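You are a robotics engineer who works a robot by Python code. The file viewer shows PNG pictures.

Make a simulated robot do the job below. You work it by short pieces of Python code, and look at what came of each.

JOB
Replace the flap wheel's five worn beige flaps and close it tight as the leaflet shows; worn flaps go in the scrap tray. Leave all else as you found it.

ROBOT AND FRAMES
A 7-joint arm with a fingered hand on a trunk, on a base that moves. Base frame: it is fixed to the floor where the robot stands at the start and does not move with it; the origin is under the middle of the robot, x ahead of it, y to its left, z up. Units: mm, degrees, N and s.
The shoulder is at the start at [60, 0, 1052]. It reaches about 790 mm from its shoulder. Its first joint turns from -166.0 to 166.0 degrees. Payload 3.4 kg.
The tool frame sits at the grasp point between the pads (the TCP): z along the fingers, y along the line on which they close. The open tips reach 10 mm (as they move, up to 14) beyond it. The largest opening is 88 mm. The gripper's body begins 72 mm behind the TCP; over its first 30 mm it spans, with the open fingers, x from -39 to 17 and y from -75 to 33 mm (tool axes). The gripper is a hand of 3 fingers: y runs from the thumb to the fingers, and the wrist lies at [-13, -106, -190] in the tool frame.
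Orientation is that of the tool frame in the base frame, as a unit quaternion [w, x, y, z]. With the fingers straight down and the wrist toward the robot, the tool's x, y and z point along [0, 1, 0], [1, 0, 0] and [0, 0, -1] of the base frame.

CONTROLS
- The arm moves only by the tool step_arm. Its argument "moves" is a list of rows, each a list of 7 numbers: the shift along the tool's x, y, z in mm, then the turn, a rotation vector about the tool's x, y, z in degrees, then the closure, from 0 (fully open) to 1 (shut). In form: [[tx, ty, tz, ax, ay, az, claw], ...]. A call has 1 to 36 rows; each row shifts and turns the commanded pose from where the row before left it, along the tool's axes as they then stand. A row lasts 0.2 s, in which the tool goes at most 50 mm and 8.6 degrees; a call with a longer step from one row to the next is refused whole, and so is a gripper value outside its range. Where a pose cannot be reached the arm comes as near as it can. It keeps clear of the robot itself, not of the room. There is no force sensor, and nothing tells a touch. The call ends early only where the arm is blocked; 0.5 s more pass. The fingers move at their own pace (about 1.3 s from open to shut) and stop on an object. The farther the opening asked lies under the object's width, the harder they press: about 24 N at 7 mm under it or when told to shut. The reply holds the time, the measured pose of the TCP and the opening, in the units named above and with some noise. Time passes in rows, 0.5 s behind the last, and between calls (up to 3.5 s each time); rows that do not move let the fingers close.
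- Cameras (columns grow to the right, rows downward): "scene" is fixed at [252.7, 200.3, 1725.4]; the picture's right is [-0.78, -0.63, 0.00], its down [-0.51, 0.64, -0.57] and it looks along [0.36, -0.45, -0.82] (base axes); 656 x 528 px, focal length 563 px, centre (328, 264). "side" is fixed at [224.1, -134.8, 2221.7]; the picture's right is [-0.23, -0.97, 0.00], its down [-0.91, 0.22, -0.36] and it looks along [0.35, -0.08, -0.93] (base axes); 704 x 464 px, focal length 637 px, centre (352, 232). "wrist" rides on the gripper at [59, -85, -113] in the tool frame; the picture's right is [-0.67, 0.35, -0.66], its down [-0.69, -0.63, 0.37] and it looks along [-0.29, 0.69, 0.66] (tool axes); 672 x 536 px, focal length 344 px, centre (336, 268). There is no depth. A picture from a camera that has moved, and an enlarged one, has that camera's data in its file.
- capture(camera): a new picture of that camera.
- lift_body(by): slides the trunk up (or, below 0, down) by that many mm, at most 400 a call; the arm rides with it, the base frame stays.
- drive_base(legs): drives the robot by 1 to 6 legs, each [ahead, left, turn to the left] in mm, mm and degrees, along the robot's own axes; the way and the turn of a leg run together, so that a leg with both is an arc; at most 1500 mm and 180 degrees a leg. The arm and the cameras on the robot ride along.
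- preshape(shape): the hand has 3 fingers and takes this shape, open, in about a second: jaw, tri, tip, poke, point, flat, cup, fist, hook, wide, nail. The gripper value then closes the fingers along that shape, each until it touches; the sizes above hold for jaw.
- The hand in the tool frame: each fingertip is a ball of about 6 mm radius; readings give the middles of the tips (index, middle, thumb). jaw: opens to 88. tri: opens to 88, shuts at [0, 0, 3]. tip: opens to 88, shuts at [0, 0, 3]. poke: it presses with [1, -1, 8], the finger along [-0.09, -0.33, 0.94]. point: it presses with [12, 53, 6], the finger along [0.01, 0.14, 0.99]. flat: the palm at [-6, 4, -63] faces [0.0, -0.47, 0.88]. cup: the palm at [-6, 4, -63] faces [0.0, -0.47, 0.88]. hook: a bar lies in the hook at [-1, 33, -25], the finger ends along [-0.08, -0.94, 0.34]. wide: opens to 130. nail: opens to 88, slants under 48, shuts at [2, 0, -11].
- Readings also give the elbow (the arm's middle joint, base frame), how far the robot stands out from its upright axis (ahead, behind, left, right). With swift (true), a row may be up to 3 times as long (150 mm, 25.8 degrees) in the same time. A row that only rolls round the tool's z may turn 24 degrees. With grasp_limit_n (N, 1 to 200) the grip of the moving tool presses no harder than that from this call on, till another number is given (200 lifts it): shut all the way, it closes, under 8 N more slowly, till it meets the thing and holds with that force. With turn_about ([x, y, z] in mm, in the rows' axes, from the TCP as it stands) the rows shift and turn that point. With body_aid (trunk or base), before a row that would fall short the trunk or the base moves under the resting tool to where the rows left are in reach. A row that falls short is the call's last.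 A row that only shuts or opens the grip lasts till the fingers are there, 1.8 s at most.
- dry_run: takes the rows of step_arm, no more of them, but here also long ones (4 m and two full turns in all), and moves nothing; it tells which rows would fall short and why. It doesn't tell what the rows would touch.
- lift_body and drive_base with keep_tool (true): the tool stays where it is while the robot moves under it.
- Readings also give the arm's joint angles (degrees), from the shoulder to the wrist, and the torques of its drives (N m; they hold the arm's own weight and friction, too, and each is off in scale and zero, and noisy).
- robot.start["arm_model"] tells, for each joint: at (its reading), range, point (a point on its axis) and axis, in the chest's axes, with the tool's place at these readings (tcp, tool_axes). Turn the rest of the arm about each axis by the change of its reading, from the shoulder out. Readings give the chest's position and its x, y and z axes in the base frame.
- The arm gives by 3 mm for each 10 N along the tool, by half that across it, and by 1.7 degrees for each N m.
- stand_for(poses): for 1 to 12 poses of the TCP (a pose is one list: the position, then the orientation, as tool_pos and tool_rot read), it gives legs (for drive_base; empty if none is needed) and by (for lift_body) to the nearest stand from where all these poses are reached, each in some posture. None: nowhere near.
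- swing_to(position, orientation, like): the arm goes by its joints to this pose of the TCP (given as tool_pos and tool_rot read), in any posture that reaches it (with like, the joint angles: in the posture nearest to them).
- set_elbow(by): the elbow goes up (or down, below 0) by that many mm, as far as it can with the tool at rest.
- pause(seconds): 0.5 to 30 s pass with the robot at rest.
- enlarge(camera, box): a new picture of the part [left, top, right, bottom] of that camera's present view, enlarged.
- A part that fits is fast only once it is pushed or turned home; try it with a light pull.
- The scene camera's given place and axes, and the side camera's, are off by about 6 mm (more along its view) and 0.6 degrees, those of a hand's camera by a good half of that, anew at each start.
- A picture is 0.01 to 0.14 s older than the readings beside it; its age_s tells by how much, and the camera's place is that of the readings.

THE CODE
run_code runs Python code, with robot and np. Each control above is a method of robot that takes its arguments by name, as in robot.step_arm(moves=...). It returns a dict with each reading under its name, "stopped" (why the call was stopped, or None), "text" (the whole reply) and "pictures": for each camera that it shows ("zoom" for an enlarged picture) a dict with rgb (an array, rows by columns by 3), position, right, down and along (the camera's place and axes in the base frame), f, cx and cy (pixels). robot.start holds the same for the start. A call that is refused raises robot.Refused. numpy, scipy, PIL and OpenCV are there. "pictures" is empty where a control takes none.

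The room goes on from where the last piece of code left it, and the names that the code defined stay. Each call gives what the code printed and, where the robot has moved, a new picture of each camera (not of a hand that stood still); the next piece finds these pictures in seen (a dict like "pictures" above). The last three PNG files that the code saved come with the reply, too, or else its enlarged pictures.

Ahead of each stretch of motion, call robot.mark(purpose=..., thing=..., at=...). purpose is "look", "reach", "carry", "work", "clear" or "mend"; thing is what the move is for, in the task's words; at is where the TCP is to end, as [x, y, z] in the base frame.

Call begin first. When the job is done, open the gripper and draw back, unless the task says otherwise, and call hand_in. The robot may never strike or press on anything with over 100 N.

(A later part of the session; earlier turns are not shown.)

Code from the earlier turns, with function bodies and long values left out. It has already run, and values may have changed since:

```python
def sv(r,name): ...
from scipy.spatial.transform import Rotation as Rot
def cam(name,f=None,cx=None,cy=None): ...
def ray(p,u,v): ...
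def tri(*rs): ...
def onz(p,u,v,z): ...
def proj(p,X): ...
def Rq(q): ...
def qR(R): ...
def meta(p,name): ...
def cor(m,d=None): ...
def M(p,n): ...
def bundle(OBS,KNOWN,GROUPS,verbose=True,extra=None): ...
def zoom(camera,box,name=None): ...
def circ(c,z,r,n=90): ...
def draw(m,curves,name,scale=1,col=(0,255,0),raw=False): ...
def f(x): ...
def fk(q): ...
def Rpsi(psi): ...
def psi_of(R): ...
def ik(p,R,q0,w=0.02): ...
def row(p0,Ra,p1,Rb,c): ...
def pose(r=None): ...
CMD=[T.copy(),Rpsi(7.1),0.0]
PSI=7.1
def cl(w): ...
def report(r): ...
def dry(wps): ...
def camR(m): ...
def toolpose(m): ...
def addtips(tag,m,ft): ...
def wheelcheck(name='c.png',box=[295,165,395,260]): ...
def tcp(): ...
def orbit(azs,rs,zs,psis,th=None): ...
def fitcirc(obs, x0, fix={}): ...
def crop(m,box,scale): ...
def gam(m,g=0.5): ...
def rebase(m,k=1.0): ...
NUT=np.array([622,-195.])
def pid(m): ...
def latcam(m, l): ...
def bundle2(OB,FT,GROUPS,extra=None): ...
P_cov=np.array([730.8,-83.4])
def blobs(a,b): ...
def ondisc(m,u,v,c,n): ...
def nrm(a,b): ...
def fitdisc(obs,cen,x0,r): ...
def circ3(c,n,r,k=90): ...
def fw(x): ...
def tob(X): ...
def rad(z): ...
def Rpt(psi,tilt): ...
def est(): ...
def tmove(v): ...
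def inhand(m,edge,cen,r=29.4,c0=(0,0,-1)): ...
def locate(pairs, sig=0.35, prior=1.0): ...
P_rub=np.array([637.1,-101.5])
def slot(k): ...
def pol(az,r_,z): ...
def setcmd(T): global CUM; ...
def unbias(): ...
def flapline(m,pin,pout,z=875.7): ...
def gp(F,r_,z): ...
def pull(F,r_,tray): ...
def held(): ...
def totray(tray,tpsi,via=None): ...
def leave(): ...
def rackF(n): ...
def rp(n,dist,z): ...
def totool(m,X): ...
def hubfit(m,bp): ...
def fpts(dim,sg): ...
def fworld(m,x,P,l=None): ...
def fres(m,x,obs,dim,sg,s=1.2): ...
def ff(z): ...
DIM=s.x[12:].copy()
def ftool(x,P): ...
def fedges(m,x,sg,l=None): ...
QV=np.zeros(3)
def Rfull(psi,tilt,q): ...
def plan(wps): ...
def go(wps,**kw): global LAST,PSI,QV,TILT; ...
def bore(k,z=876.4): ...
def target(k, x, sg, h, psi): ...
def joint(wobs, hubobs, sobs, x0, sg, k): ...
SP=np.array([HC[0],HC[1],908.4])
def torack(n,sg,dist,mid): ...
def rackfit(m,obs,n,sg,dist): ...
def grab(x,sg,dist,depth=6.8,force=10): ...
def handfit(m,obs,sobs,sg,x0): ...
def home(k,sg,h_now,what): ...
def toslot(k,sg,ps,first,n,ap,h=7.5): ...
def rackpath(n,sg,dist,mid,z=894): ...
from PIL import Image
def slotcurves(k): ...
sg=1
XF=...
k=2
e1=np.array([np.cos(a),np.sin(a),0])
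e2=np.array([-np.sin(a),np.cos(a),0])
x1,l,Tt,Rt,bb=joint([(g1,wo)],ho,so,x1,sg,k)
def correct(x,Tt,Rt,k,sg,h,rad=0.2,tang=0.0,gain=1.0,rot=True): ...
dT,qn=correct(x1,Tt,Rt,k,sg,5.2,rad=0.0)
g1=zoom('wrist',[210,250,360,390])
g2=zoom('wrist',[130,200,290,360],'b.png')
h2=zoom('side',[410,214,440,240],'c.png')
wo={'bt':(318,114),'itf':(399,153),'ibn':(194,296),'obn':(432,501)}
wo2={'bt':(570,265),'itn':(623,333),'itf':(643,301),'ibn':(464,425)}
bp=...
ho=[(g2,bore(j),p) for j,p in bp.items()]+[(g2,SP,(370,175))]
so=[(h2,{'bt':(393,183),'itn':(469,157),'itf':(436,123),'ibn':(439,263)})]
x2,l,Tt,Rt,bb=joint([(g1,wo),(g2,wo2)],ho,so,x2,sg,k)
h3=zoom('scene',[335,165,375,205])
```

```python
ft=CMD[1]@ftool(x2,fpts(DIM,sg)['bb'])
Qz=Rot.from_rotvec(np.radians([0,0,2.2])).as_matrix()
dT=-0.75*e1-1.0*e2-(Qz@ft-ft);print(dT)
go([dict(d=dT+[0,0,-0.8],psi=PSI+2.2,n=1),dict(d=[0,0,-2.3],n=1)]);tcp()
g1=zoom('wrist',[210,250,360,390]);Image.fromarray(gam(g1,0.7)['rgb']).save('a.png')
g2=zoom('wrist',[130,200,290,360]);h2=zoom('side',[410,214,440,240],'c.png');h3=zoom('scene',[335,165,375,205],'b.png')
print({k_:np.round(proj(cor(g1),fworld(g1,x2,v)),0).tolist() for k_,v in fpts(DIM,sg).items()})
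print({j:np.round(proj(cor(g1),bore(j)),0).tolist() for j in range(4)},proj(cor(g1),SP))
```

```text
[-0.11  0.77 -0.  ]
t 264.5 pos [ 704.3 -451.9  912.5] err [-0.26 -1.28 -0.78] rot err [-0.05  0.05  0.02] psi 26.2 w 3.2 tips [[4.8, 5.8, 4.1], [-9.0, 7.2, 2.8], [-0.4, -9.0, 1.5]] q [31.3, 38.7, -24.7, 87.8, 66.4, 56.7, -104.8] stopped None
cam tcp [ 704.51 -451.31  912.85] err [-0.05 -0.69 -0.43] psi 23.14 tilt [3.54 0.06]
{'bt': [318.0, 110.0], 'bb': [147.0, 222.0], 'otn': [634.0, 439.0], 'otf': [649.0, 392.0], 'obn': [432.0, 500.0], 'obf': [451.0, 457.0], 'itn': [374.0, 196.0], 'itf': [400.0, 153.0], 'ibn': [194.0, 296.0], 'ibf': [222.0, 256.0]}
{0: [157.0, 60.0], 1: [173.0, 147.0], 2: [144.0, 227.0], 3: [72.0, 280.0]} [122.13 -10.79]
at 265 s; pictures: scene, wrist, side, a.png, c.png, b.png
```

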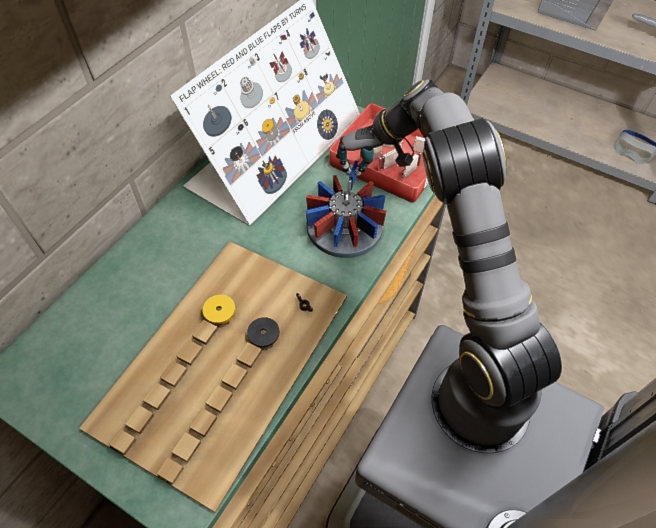

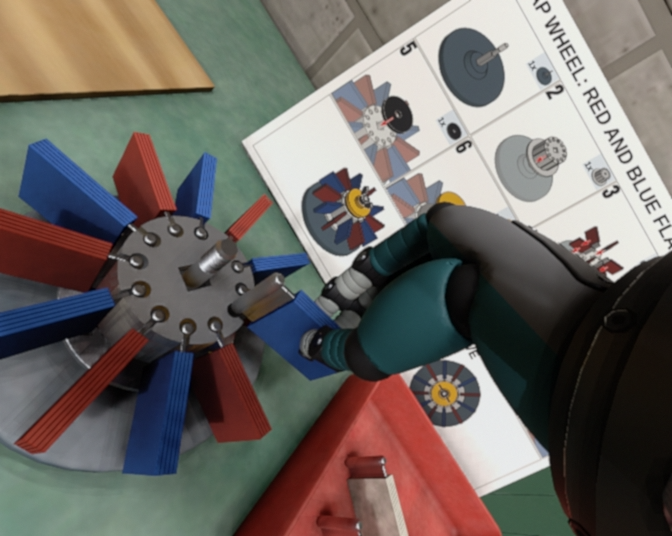

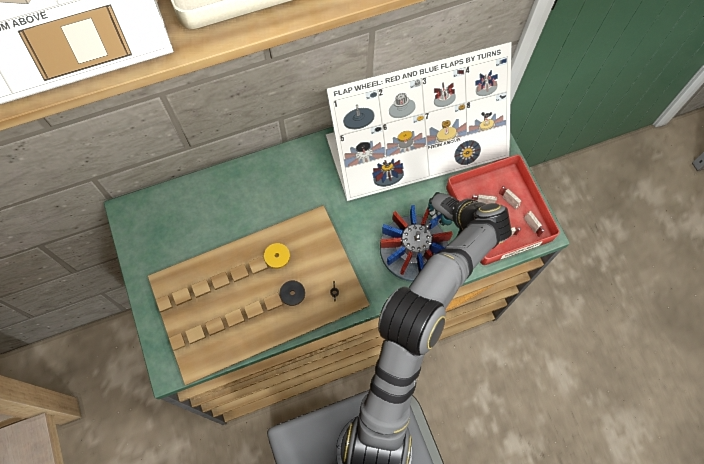

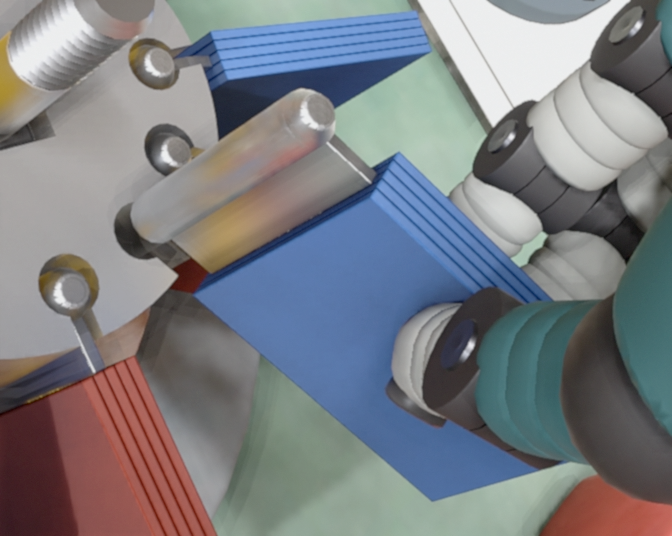

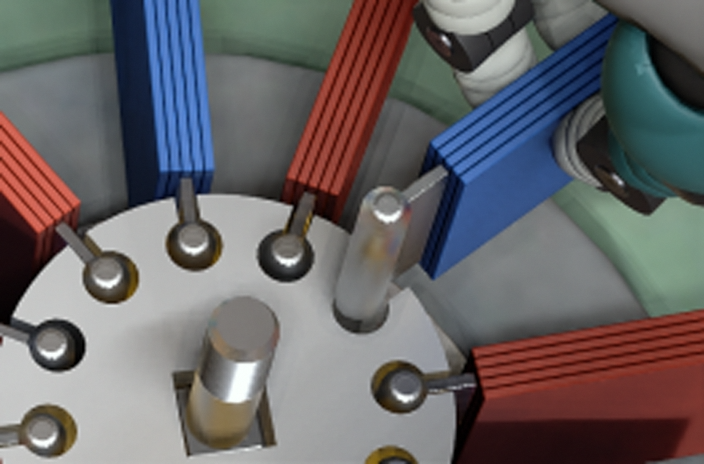

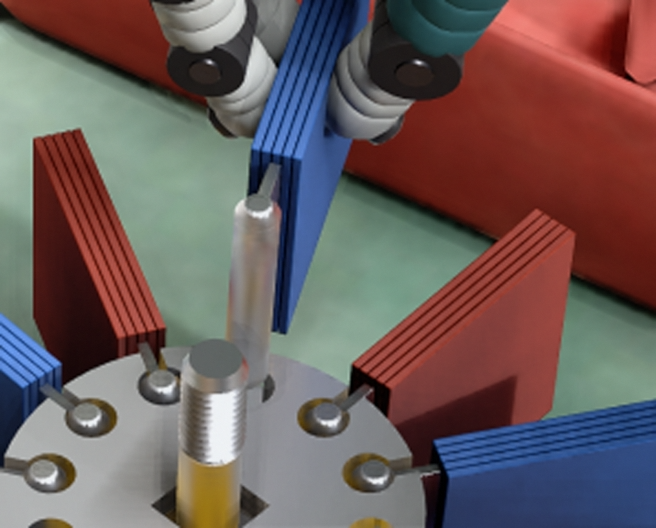

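```python
wo={'bt':(317,113),'itn':(374,196),'itf':(399,153),'ibn':(194,294),'obn':(432,501)}
bp={0:(155,63),1:(169,149),2:(141,230),3:(69,285)}
ho=[(g1,bore(j),p) for j,p in bp.items()]
so=[(h2,{'bt':(388,204),'itn':(462,176),'itf':(431,142),'ibn':(433,280)}),(h3,{'bt':(258,203),'itn':(300,159),'itf':(251,149),'ibn':(286,334)})]
x3,l,Tt,Rt,bb=joint([(g1,wo)],ho,so,x2,sg,k)
x3,l,Tt,Rt,bb=joint([(g1,wo)],ho,so,x3,sg,k)
h4=zoom('side',[420,226,432,235]);h5=zoom('wrist',[222,292,272,332])
draw(h3,slotcurves(2)+slotcurves(3)+fedges(g1,x3,sg,l),'a.png')
draw(latcam(gam(h5,0.7),l),slotcurves(2)+slotcurves(3)+fedges(g1,x3,sg,l),'b.png')
draw(h4,slotcurves(2)+slotcurves(3)+fedges(g1,x3,sg,l),'c.png')
```

```text
in hand [32.19 -1.41 -4.89  2.29  0.25 -0.12] lat [ 0.47  0.17  0.04  0.03 -0.01 -0.03] max res 1.7 cost 8.4
foot-bore: radial -0.42 tang 0.46 up 1.34 | top-foot: radial -0.74 tang -0.68 | yaw err -0.8
in hand [32.2  -1.44 -4.92  2.28  0.26 -0.12] lat [ 0.48  0.18  0.02  0.03 -0.01 -0.03] max res 1.7 cost 8.3
foot-bore: radial -0.42 tang 0.46 up 1.35 | top-foot: radial -0.74 tang -0.68 | yaw err -0.8
at 265 s; pictures: a.png, b.png, c.png
```

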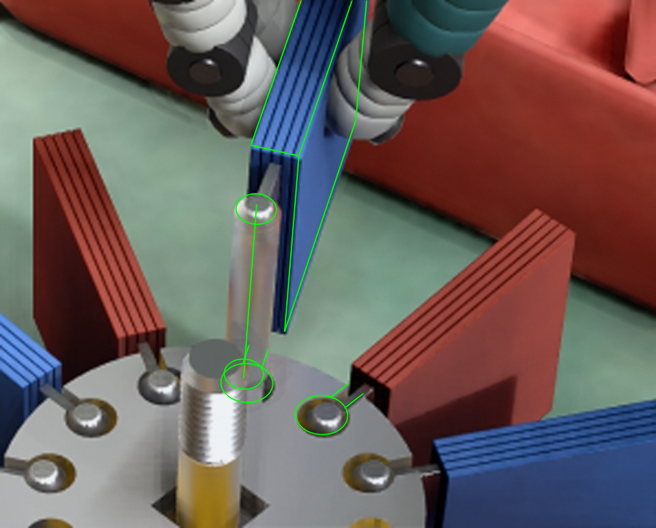

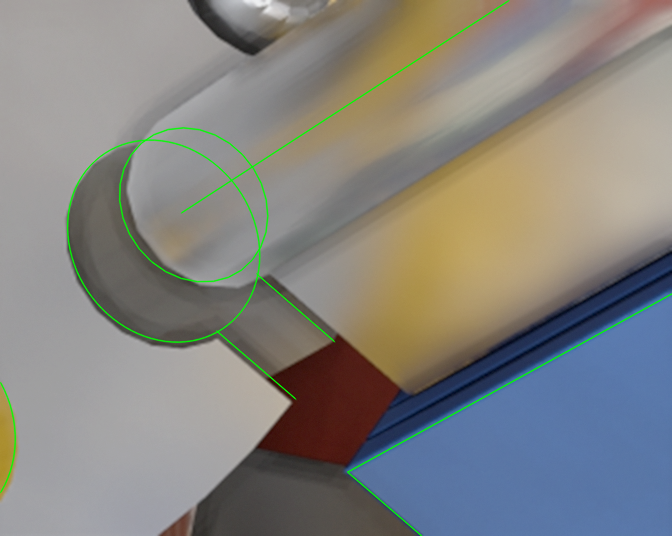

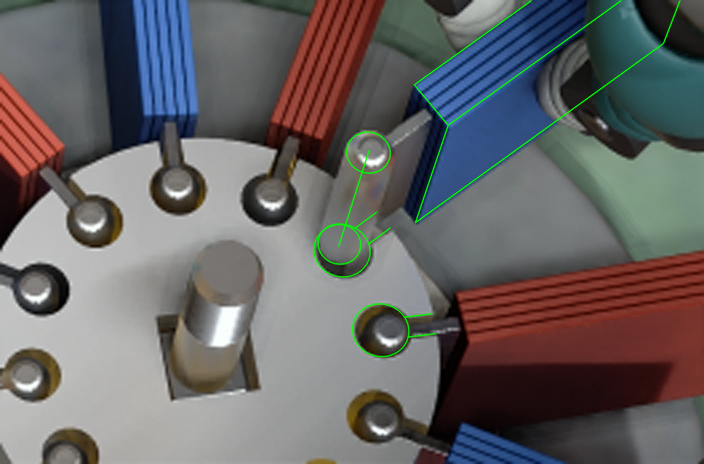

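```python
go([dict(d=0.45*e1-0.1*e2+[0,0,-9],n=3)]);tcp()
g1=zoom('wrist',[210,250,360,390]);draw(gam(g1,0.7),fedges(g1,x3,sg),'a.png')
h2=zoom('side',[410,214,440,240],'c.png');h3=zoom('scene',[335,165,375,205],'b.png')
```

```text
t 265.6 pos [ 702.9 -452.6  906.2] err [-1.76 -1.53  1.92] rot err [-0.1  -0.04 -0.23] psi 26.2 w 3.2 tips [[4.8, 6.5, 3.8], [-9.0, 7.2, 2.8], [-0.9, -9.3, 2.3]] q [31.7, 39.3, -24.2, 88.2, 67.2, 56.0, -105.9] stopped None
cam tcp [ 704.83 -451.57  905.61] err [ 0.18 -0.49  1.34] psi 22.93 tilt [ 3.53 -0.14]
at 266 s; pictures: scene, wrist, side, a.png, c.png, b.png
```

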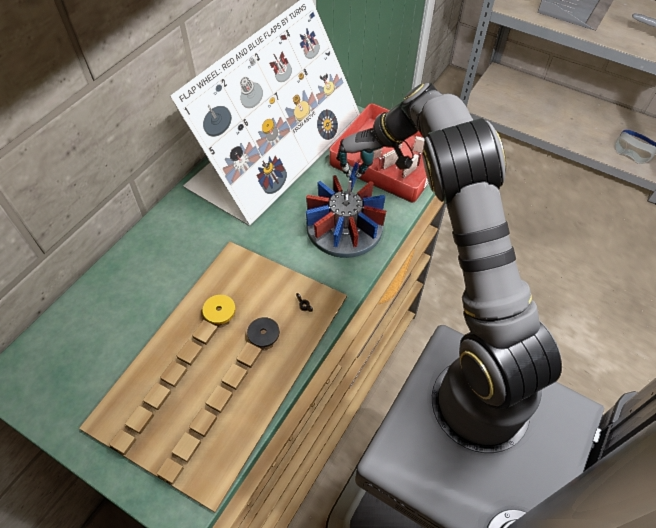

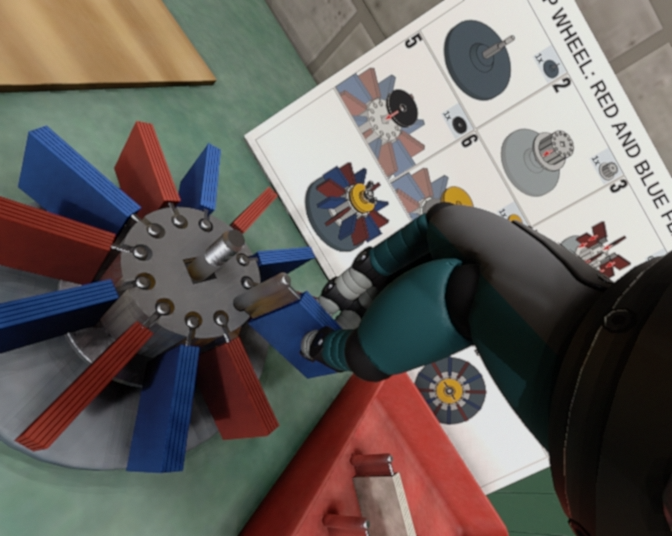

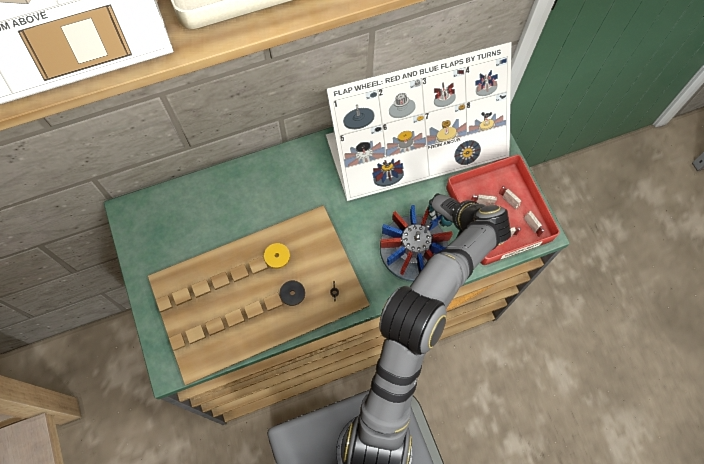

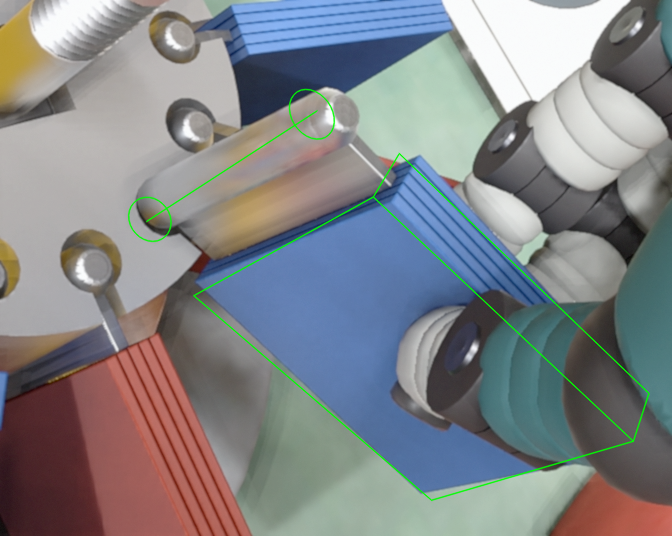

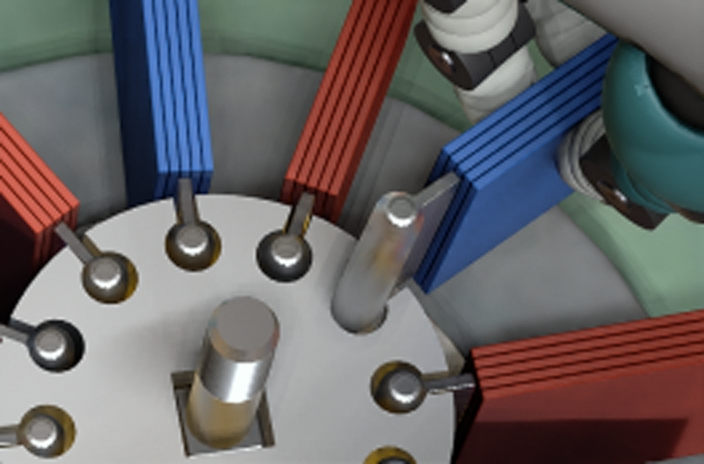

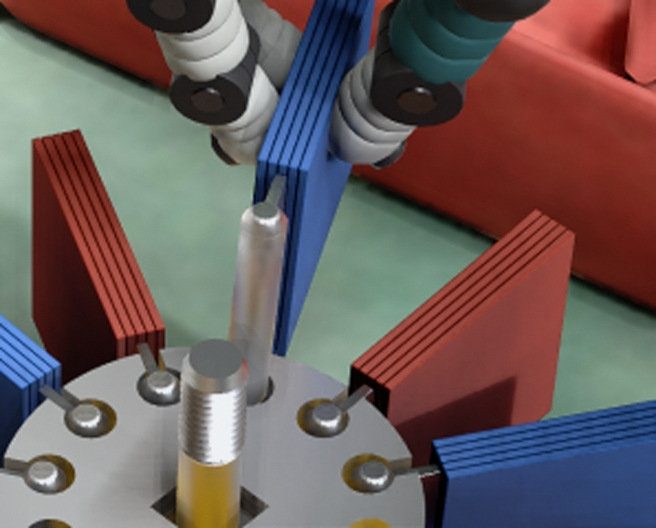

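```python
wo={'bt':(342,114),'itn':(394,195),'itf':(420,155),'ibn':(195,284),'obn':(425,492)}
bp={0:(175,37),1:(191,126),3:(90,262)}
ho=[(g1,bore(j),p) for j,p in bp.items()]
so=[(h2,{'bt':(402,208),'itn':(476,184),'itf':(444,151),'ibn':(427,293)}),(h3,{'bt':(265,210),'itn':(306,170),'itf':(258,160),'ibn':(286,355)})]
x4,l,Tt,Rt,bb=joint([(g1,wo)],ho,so,x3,sg,k)
x4,l,Tt,Rt,bb=joint([(g1,wo)],ho,so,x4,sg,k)
P=fpts(DIM,sg)
for kk in ['bt','bb','ibn','ibf']: 
    X=fworld(g1,x4,P[kk],l)-bore(k);print(kk,np.round([X@e1,X@e2,X[2]],2))
h4=zoom('side',[420,226,432,235]);h5=zoom('wrist',[225,288,275,328])
Image.fromarray(gam(h5,0.7)['rgb']).save('a.png')
draw(latcam(gam(h5,0.7),l),slotcurves(2)+slotcurves(3)+fedges(g1,x4,sg,l),'b.png')
Image.fromarray(crop(h4,[280,170,460,300],4)['rgb']).save('c.png');print(Tt)
```

```text
in hand [30.75 -1.55 -7.9   2.12  4.14 -0.9 ] lat [ 0.02 -0.55  0.74  0.06 -0.04 -0.04] max res 3.6 cost 20.6
foot-bore: radial -0.76 tang -0.14 up -2.21 | top-foot: radial 1.80 tang -0.79 | yaw err -0.1
in hand [30.82 -1.78 -8.2   2.06  4.22 -0.98] lat [ 0.2  -0.52  0.54  0.05 -0.04 -0.03] max res 3.8 cost 14.6
foot-bore: radial -0.85 tang -0.17 up -2.13 | top-foot: radial 1.85 tang -0.83 | yaw err 0.0
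bt [ 1.   -1.   37.05]
bb [-0.85 -0.17 -2.13]
ibn [10.04 -3.86 -2.72]
ibf [10.05  3.52 -2.57]
[ 705.03 -452.09  906.16]
at 266 s; pictures: a.png, b.png, c.png
```

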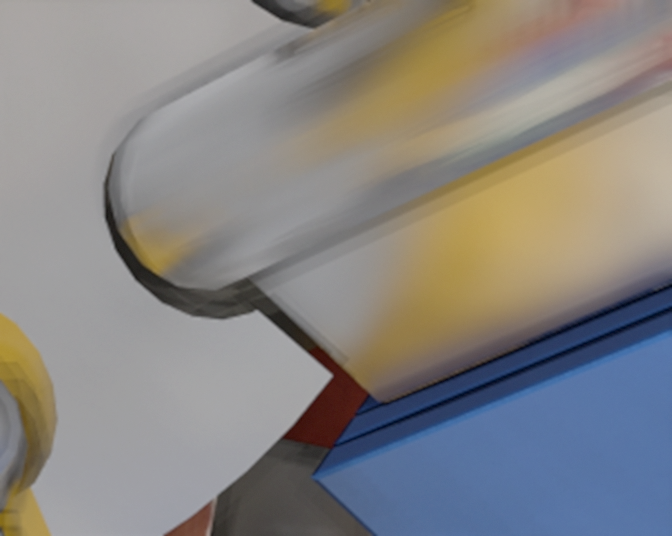

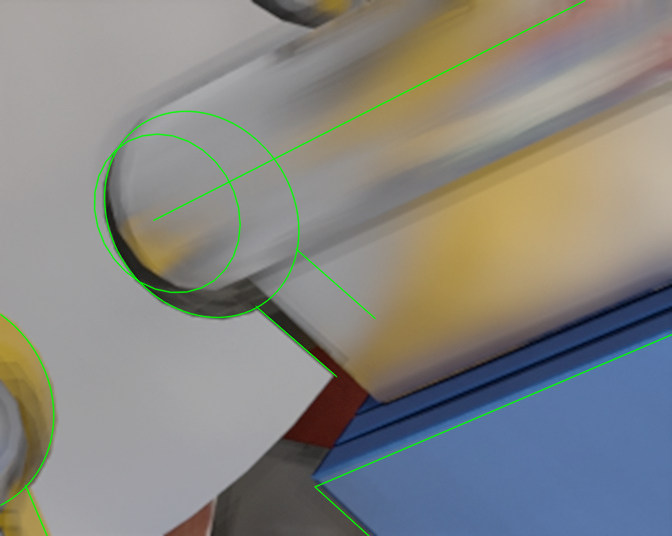

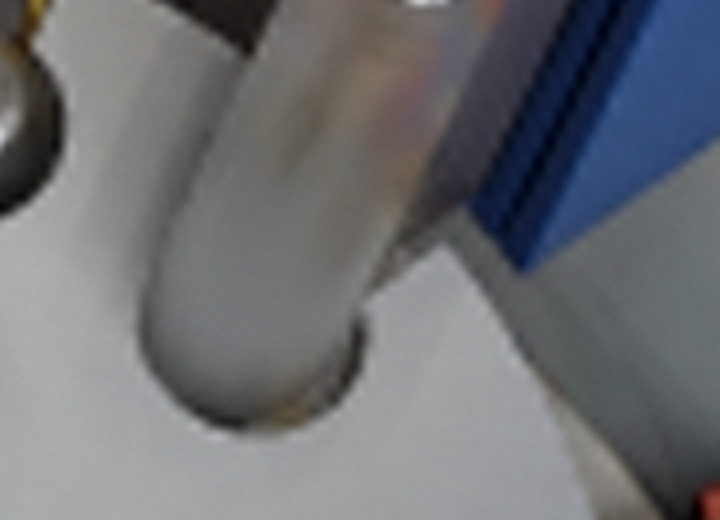

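```python
robot.mark(purpose='mend',thing='new blue flap',at=[705,-452.5,908])
Qw=Rot.from_rotvec(-np.radians(2.7)*e2).as_matrix()   # top inward, foot outward
print('foot move',(Qw@np.array([0,0,-34.])-np.array([0,0,-34.]))@e1)
qn=np.degrees(Rot.from_matrix(Rpt(PSI,0).T@Qw@CMD[1]).as_rotvec());print(qn)
go([dict(d=[0,0,3.0],n=1),dict(d=0.2*e1-0.3*e2+[0,0,0.8],q=qn,n=1)]);tcp()
g1=zoom('wrist',[210,250,360,390]);draw(gam(g1,0.7),fedges(g1,x4,sg),'a.png')
h2=zoom('side',[410,214,440,240],'c.png');h3=zoom('scene',[335,165,375,205]);h5=zoom('wrist',[225,288,275,328]);Image.fromarray(gam(h5,0.7)['rgb']).save('b.png')
```

```text
foot move 1.6016193241278502
[-3.2  -4.08  3.  ]
t 266.4 pos [ 702.4 -450.9  906.6] err [-2.06  0.48 -1.48] rot err [ 0.3   0.21 -0.11] psi 26.2 w 3.2 tips [[5.1, 5.9, 3.7], [-9.0, 7.2, 2.8], [-0.3, -8.9, 2.0]] q [31.0, 37.5, -24.1, 90.7, 67.7, 53.5, -108.1] stopped None
cam tcp [ 703.43 -450.93  908.02] err [-1.03  0.44 -0.06] psi 23.13 tilt [ 4.44 -2.05]
at 266 s; pictures: scene, wrist, side, a.png, c.png, b.png
```

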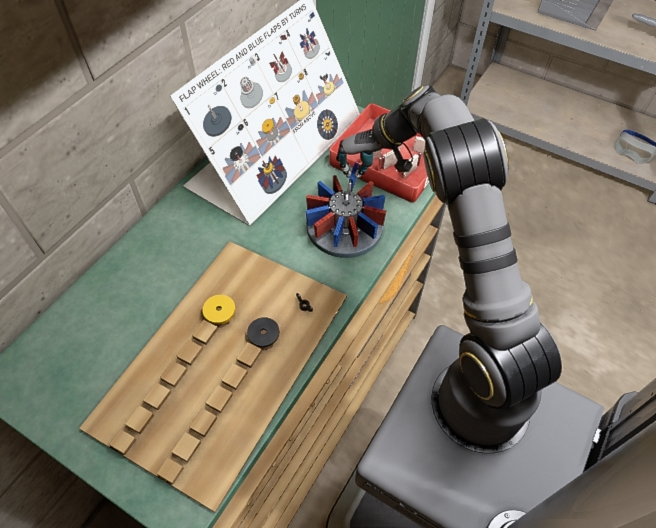

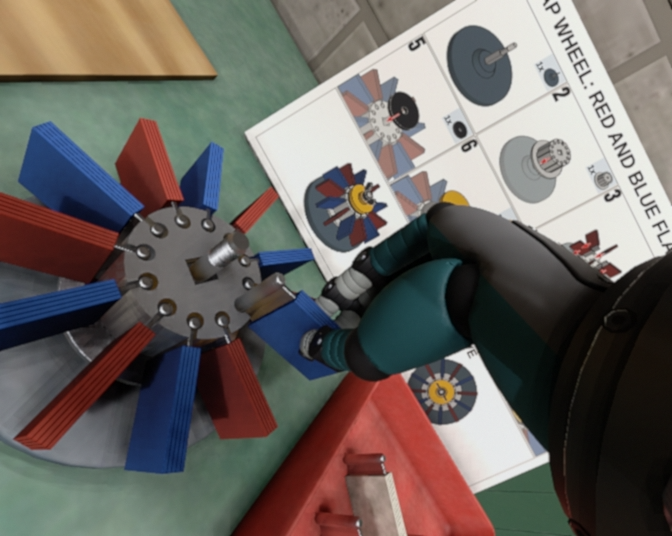

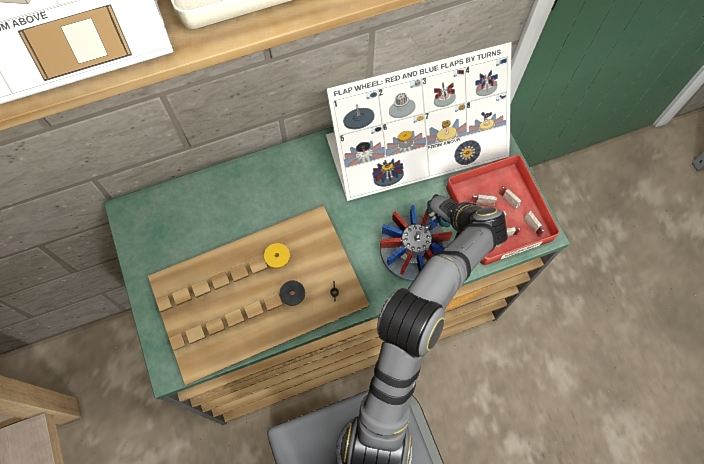

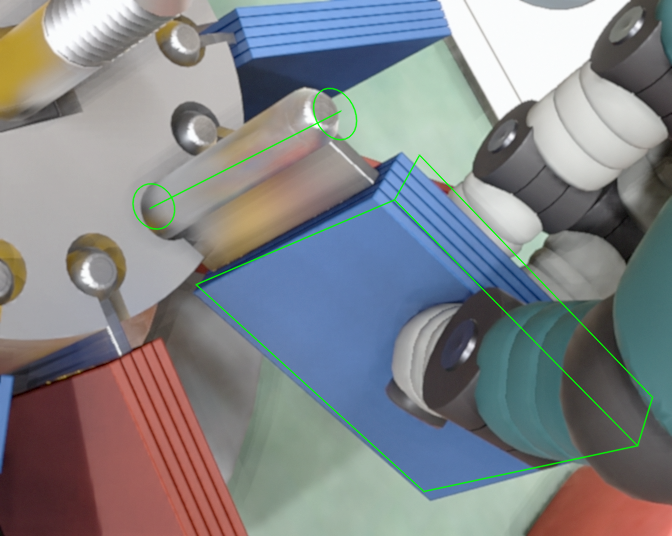

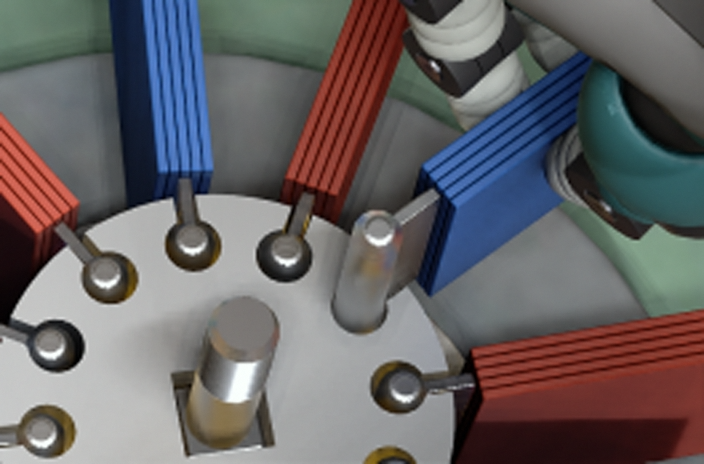

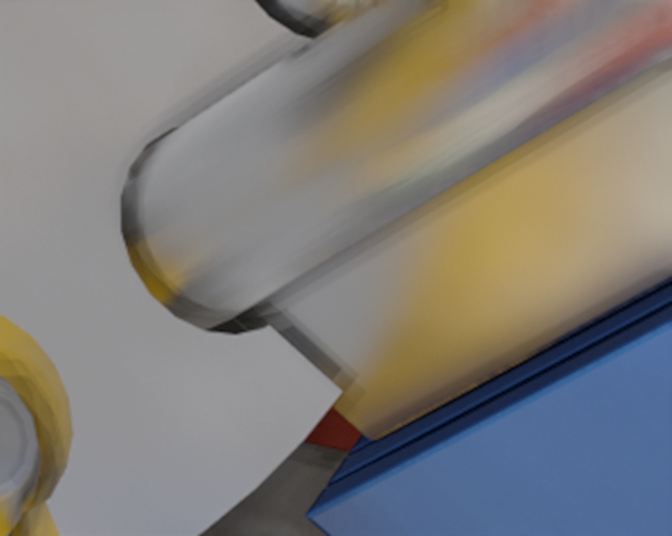

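```python
wo={'bt':(321,112),'itn':(377,196),'itf':(402,153),'ibn':(195,292),'obn':(430,500)}
bp={0:(180,42),1:(195,128),3:(96,266)}
ho=[(g1,bore(j),p) for j,p in bp.items()]
Image.fromarray(h3['rgb']).save('a.png')
so=[(h2,{'bt':(379,227),'itn':(452,199),'itf':(420,166),'ibn':(431,297)})]
x5,l,Tt,Rt,bb=joint([(g1,wo)],ho,so,x3,sg,k)
x5,l,Tt,Rt,bb=joint([(g1,wo)],ho,so,x5,sg,k)
for kk in ['bt','bb','ibn','ibf']: 
    X=fworld(g1,x5,P[kk],l)-bore(k);print(kk,np.round([X@e1,X@e2,X[2]],2))
draw(h3,slotcurves(2)+slotcurves(3)+fedges(g1,x5,sg,l),'a.png')
draw(h2,slotcurves(2)+slotcurves(3)+fedges(g1,x5,sg,l),'c.png');print(Tt)
```

```text
in hand [31.92 -1.1  -5.08  2.25  0.79  0.1 ] lat [ 0.39  0.57  0.14  0.01 -0.   -0.03] max res 1.5 cost 7.4
foot-bore: radial -0.26 tang 0.11 up -4.42 | top-foot: radial -1.95 tang -0.69 | yaw err -1.1
in hand [31.92 -1.1  -5.08  2.25  0.79  0.1 ] lat [ 0.39  0.57  0.14  0.01 -0.   -0.03] max res 1.5 cost 7.3
foot-bore: radial -0.26 tang 0.11 up -4.42 | top-foot: radial -1.94 tang -0.69 | yaw err -1.1
bt [-2.21 -0.57 34.75]
bb [-0.26  0.11 -4.42]
ibn [10.55 -3.79 -3.96]
ibf [10.69  3.59 -3.82]
[ 703.82 -450.36  908.16]
at 266 s; pictures: a.png, c.png
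```

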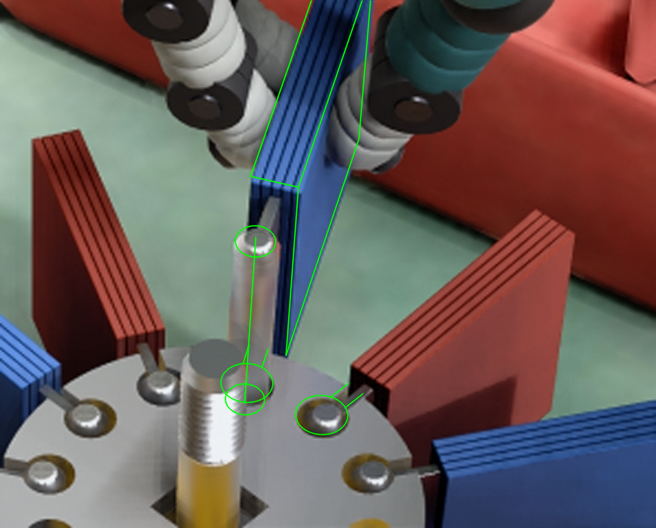

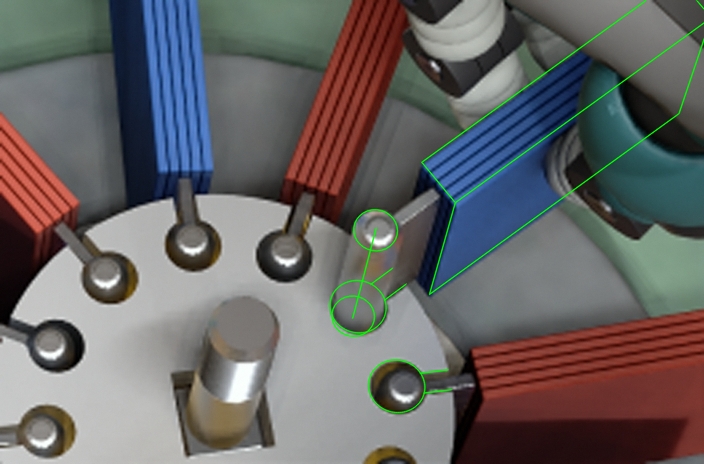

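```python
robot.mark(purpose='carry',thing='new blue flap',at=[704.5,-452,871])
go([dict(d=0.2*e1+0.2*e2+[0,0,-15],q=QV+[0.3,1.7,0],n=4)]);tcp()
g1=zoom('wrist',[210,250,360,390]);draw(gam(g1,0.7),fedges(g1,x5,sg),'a.png')
h2=zoom('side',[410,214,440,240],'c.png');h3=zoom('scene',[335,165,375,205],'b.png')
```

```text
t 267.5 pos [ 704.4 -453.2  893.5] err [-0.33 -1.72  0.42] rot err [-0.23 -0.25 -0.06] psi 26.2 w 3.2 tips [[5.1, 5.9, 3.7], [-9.0, 7.2, 2.8], [-0.3, -8.9, 2.0]] q [31.8, 40.0, -23.4, 89.2, 68.2, 53.8, -108.2] stopped None
cam tcp [ 704.95 -452.21  895.3 ] err [ 0.22 -0.73  2.22] psi 23.04 tilt [ 3.81 -1.34]
at 268 s; pictures: scene, wrist, side, a.png, c.png, b.png
```

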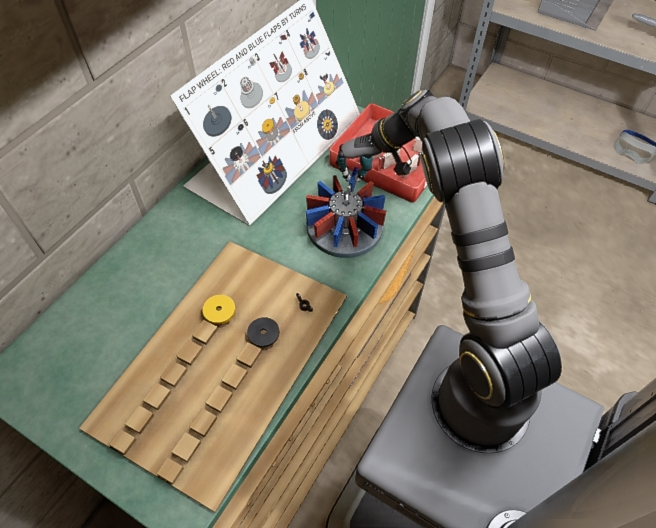

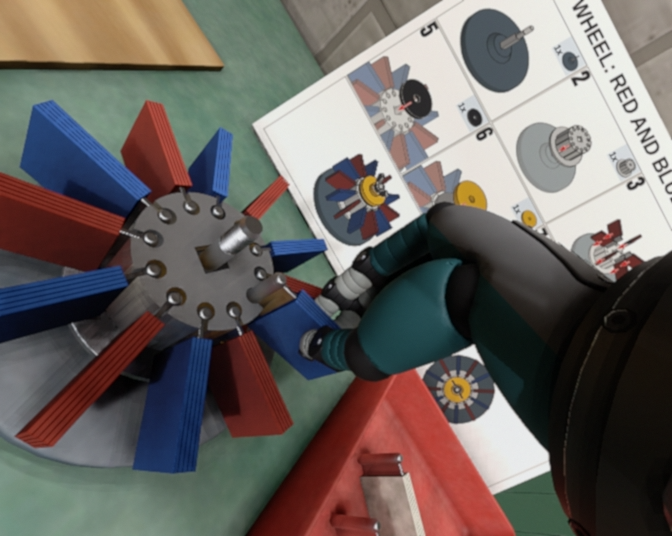

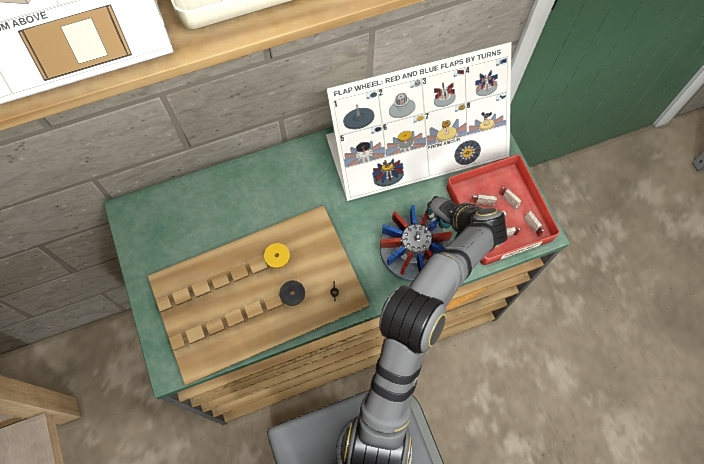

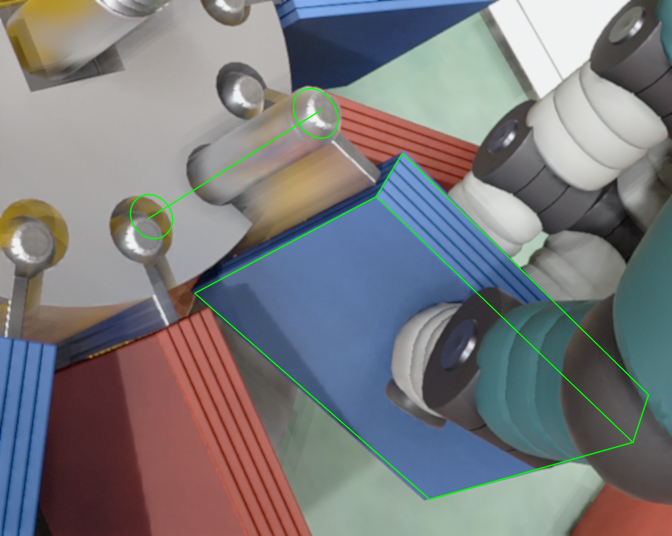

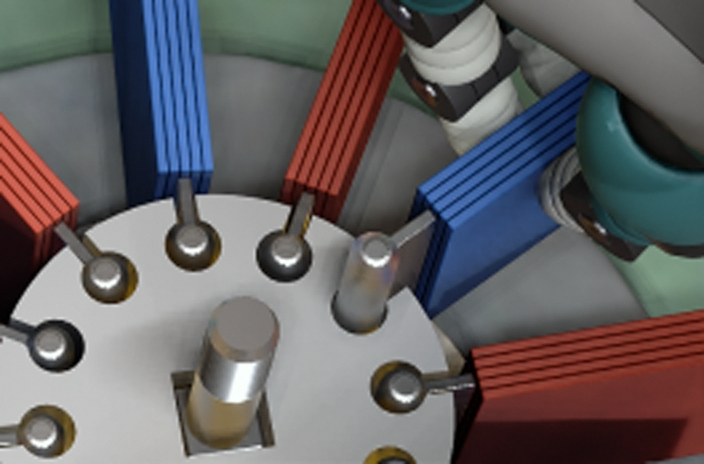

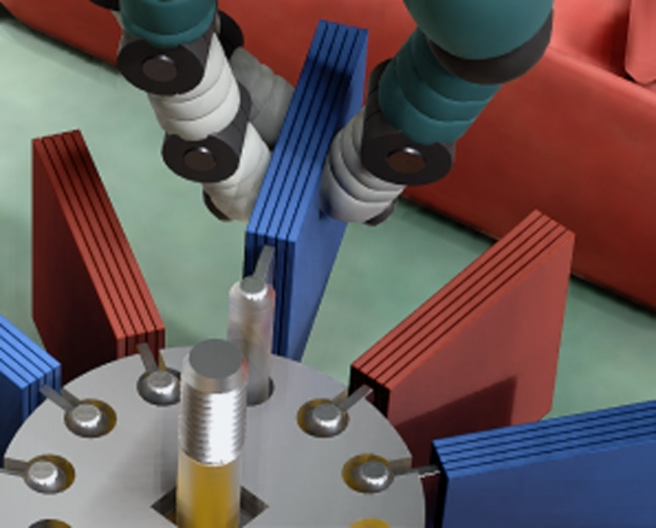

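```python
go([dict(d=[0,0,-17.5],n=3),dict(d=[0,0,-6],n=2)]);tcp()
g1=zoom('wrist',[210,250,360,390]);draw(gam(g1,0.7),fedges(g1,x5,sg),'a.png')
h2=zoom('side',[410,214,440,240],'c.png');h3=zoom('scene',[335,165,375,205],'b.png')
```

```text
t 268.9 pos [ 703.3 -451.7  869. ] err [-1.43 -0.22 -0.58] rot err [-0.23 -0.25 -0.06] psi 26.2 w 4.3 tips [[5.4, 6.3, 2.3], [-10.6, 7.8, 3.1], [-0.3, -8.9, 2.0]] q [31.6, 42.9, -23.7, 89.7, 71.6, 52.9, -111.9] stopped None
cam tcp [ 703.83 -451.07  870.21] err [-0.9   0.4   0.63] psi 23.15 tilt [ 3.88 -1.27]
at 269 s; pictures: scene, wrist, side, a.png, c.png, b.png
```

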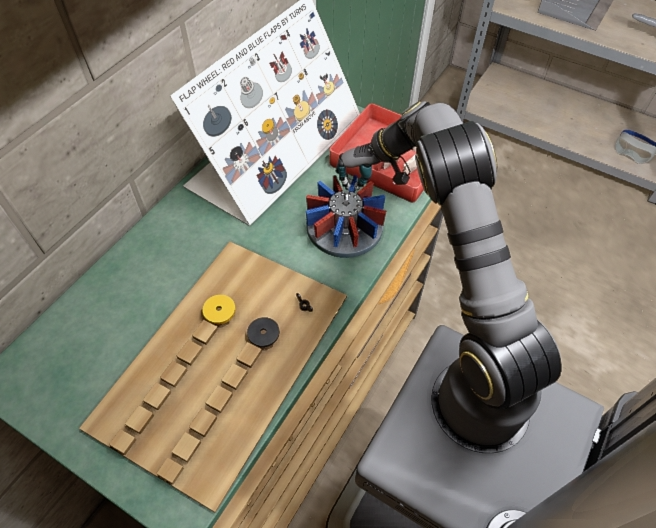

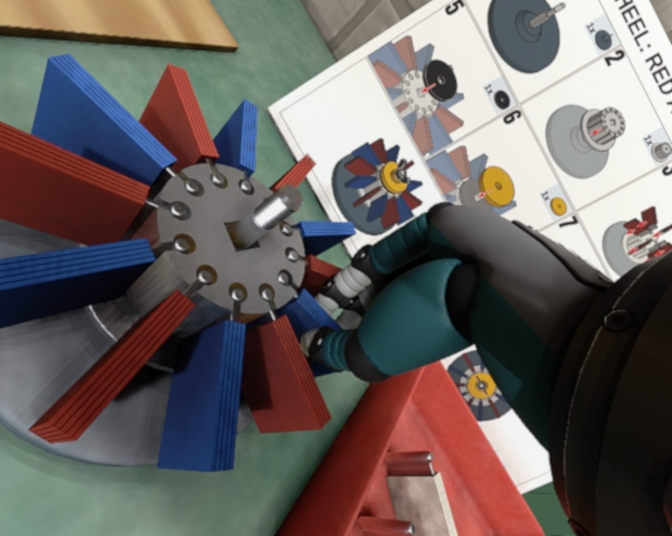

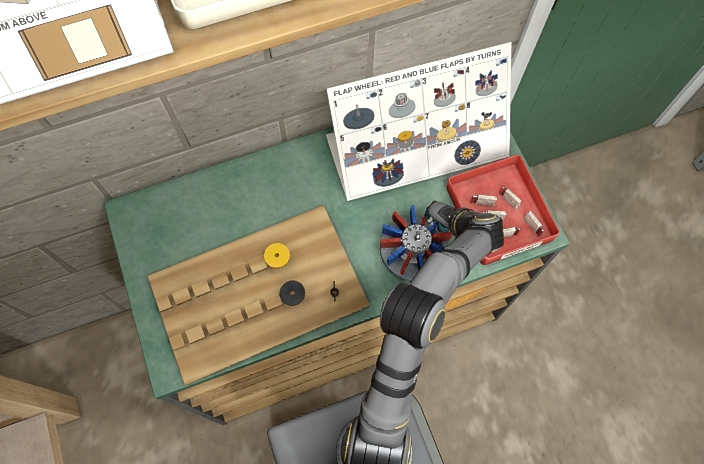

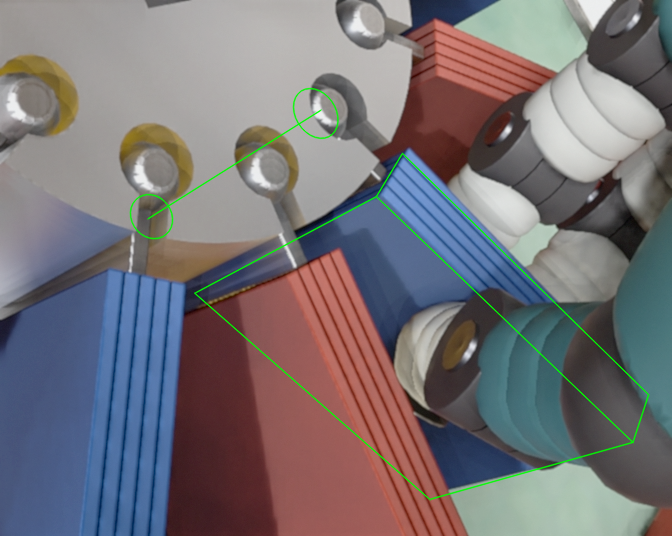

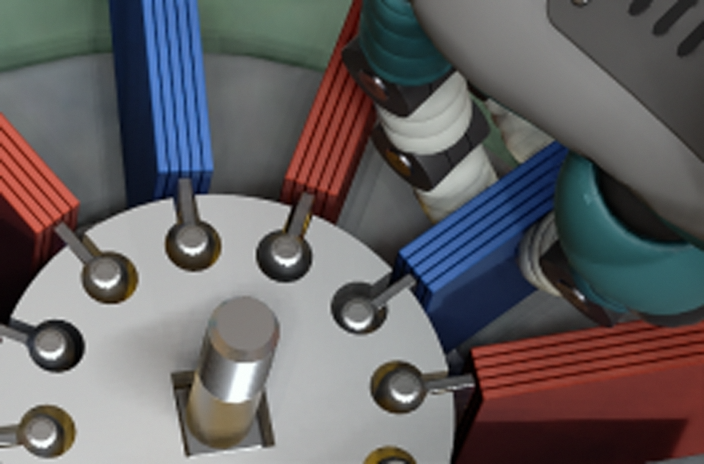

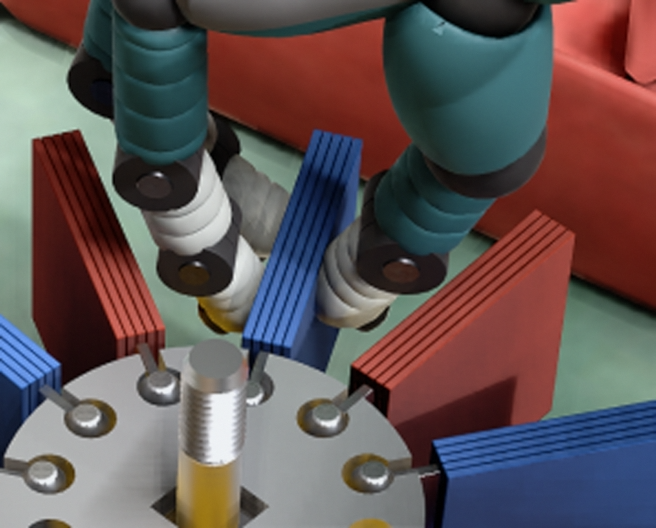

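```python
s1=zoom('side',[255,235,350,312],'a.png');s2=zoom('scene',[190,280,325,360],'b.png');s3=zoom('side',[325,40,520,200],'c.png')
print(P_cov,P_rub,NUT)
for nm,c_,z_,r_ in [('rub',(637,-101),825.3,28.6),('cov',(731,-85),828,29.4)]:
    print(nm,proj(cor(s1),[c_[0],c_[1],z_]),proj(cor(s2),[c_[0],c_[1],z_]))
```

```text
[730.8 -83.4] [ 637.1 -101.5] [ 622. -195.]
rub [288.46 347.58] [352.88 321.74]
cov [197.4 123.3] [140.06 208.65]
at 269 s; pictures: a.png, b.png, c.png
```

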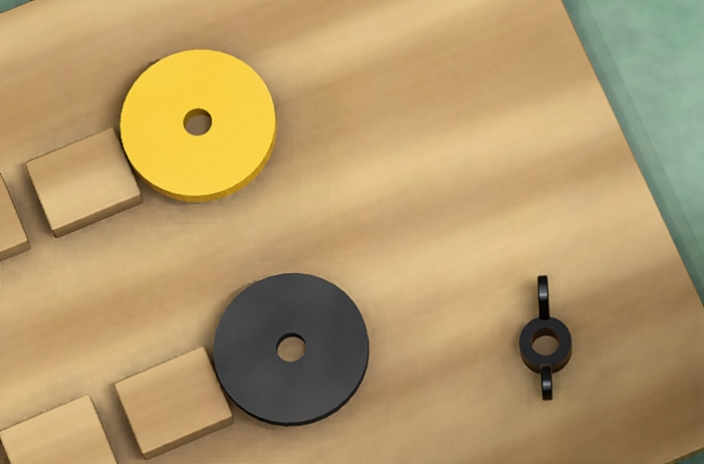

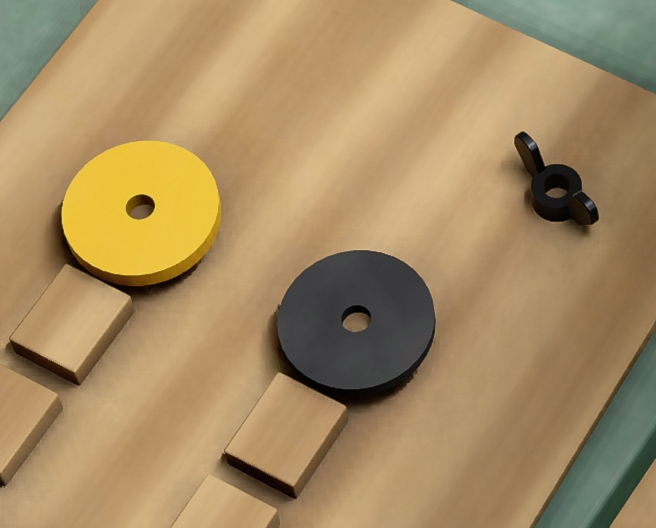

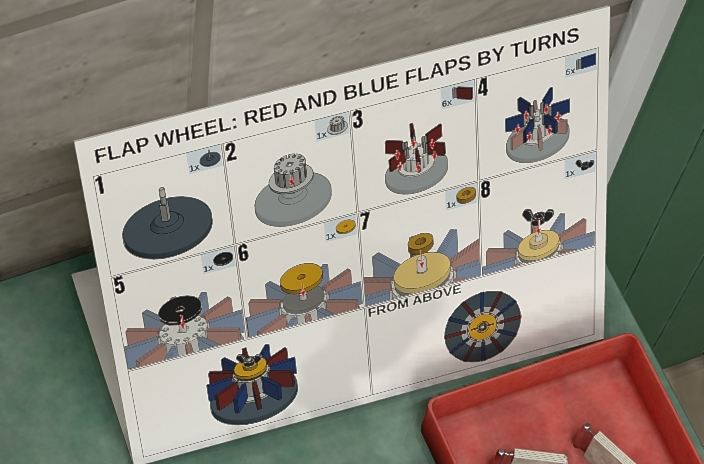

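```python
Xr,e_=tri(ray(cor(s1),291,348),ray(cor(s2),356,319));Xc,e2_=tri(ray(cor(s1),198,122),ray(cor(s2),140,206));print(Xr,e_,Xc,e2_)
RUB=0.5*(onz(cor(s1),291,348,825.3)+onz(cor(s2),356,319,825.3));COV=0.5*(onz(cor(s1),198,122,828)+onz(cor(s2),140,206,828));print(RUB,COV)
robot.mark(purpose='clear',thing='new blue flap',at=[704,-451,895])
go([dict(c=cl(15),n=1),dict(d=[0,0,24],n=2)])
tp=RUB-Rpsi(10)@[-1.3,0,0];unbias()
robot.mark(purpose='reach',thing='black disc',at=[float(tp[0]),float(tp[1]),825.])
w=[dict(d=[3,4,30],n=1),dict(d=[0,32,14],q=[-1,-1,1],n=1),dict(p=[690,-340,935],q=[0,0,0],c=cl(35),n=2),dict(p=tp+[4,-25,62],psi=10,c=cl(76),n=5),dict(p=tp+[0,0,34],n=1),dict(p=tp+[0,0,18],n=2)]
dry(w);go(w);tcp()
g1=zoom('wrist',[205,235,405,435],'a.png');h2=zoom('side',[270,270,320,315],'b.png');h3=zoom('side',[376,200,456,285],'c.png')
```

```text
[ 636.08 -101.94  827.16] [0.0, 0.0] [730.98 -85.35 829.48] [0.06, 0.06]
[ 636.75 -102.23  825.3 ] [731.65 -85.57 828.  ]
t 270.9 pos [ 704.2 -450.4  893. ] err [-0.53  1.08 -0.58] rot err [-0.33 -0.19 -0.06] psi 26.2 w 14.2 tips [[4.4, 13.8, 4.5], [-10.2, 13.0, 3.0], [-1.4, -14.1, 1.5]] q [30.7, 40.0, -24.8, 89.8, 69.2, 54.1, -108.8] stopped None
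12 every row is in reach
fingertips at the last pose, as now bent (base frame): [[648.0, -94.0, 839.0], [650.0, -109.0, 840.0], [622.0, -105.0, 841.0]]
t 274.2 pos [ 634.2 -102.1  841.3] err [-2.32 -1.15 -2.  ] rot err [-0.25  0.06  0.14] psi 10.0 w 77.0 tips [[5.7, 43.9, 4.1], [-9.0, 44.4, 3.3], [0.1, -44.7, 1.8]] q [-42.0, 20.1, -36.7, 136.6, 145.2, 12.3, -135.6] stopped None
cam tcp [ 635.22 -100.87  842.51] err [-1.3   0.08 -0.79] psi 10.14 tilt [ 0.08 -0.23]
at 274 s; pictures: scene, wrist, side, a.png, b.png, c.png
```

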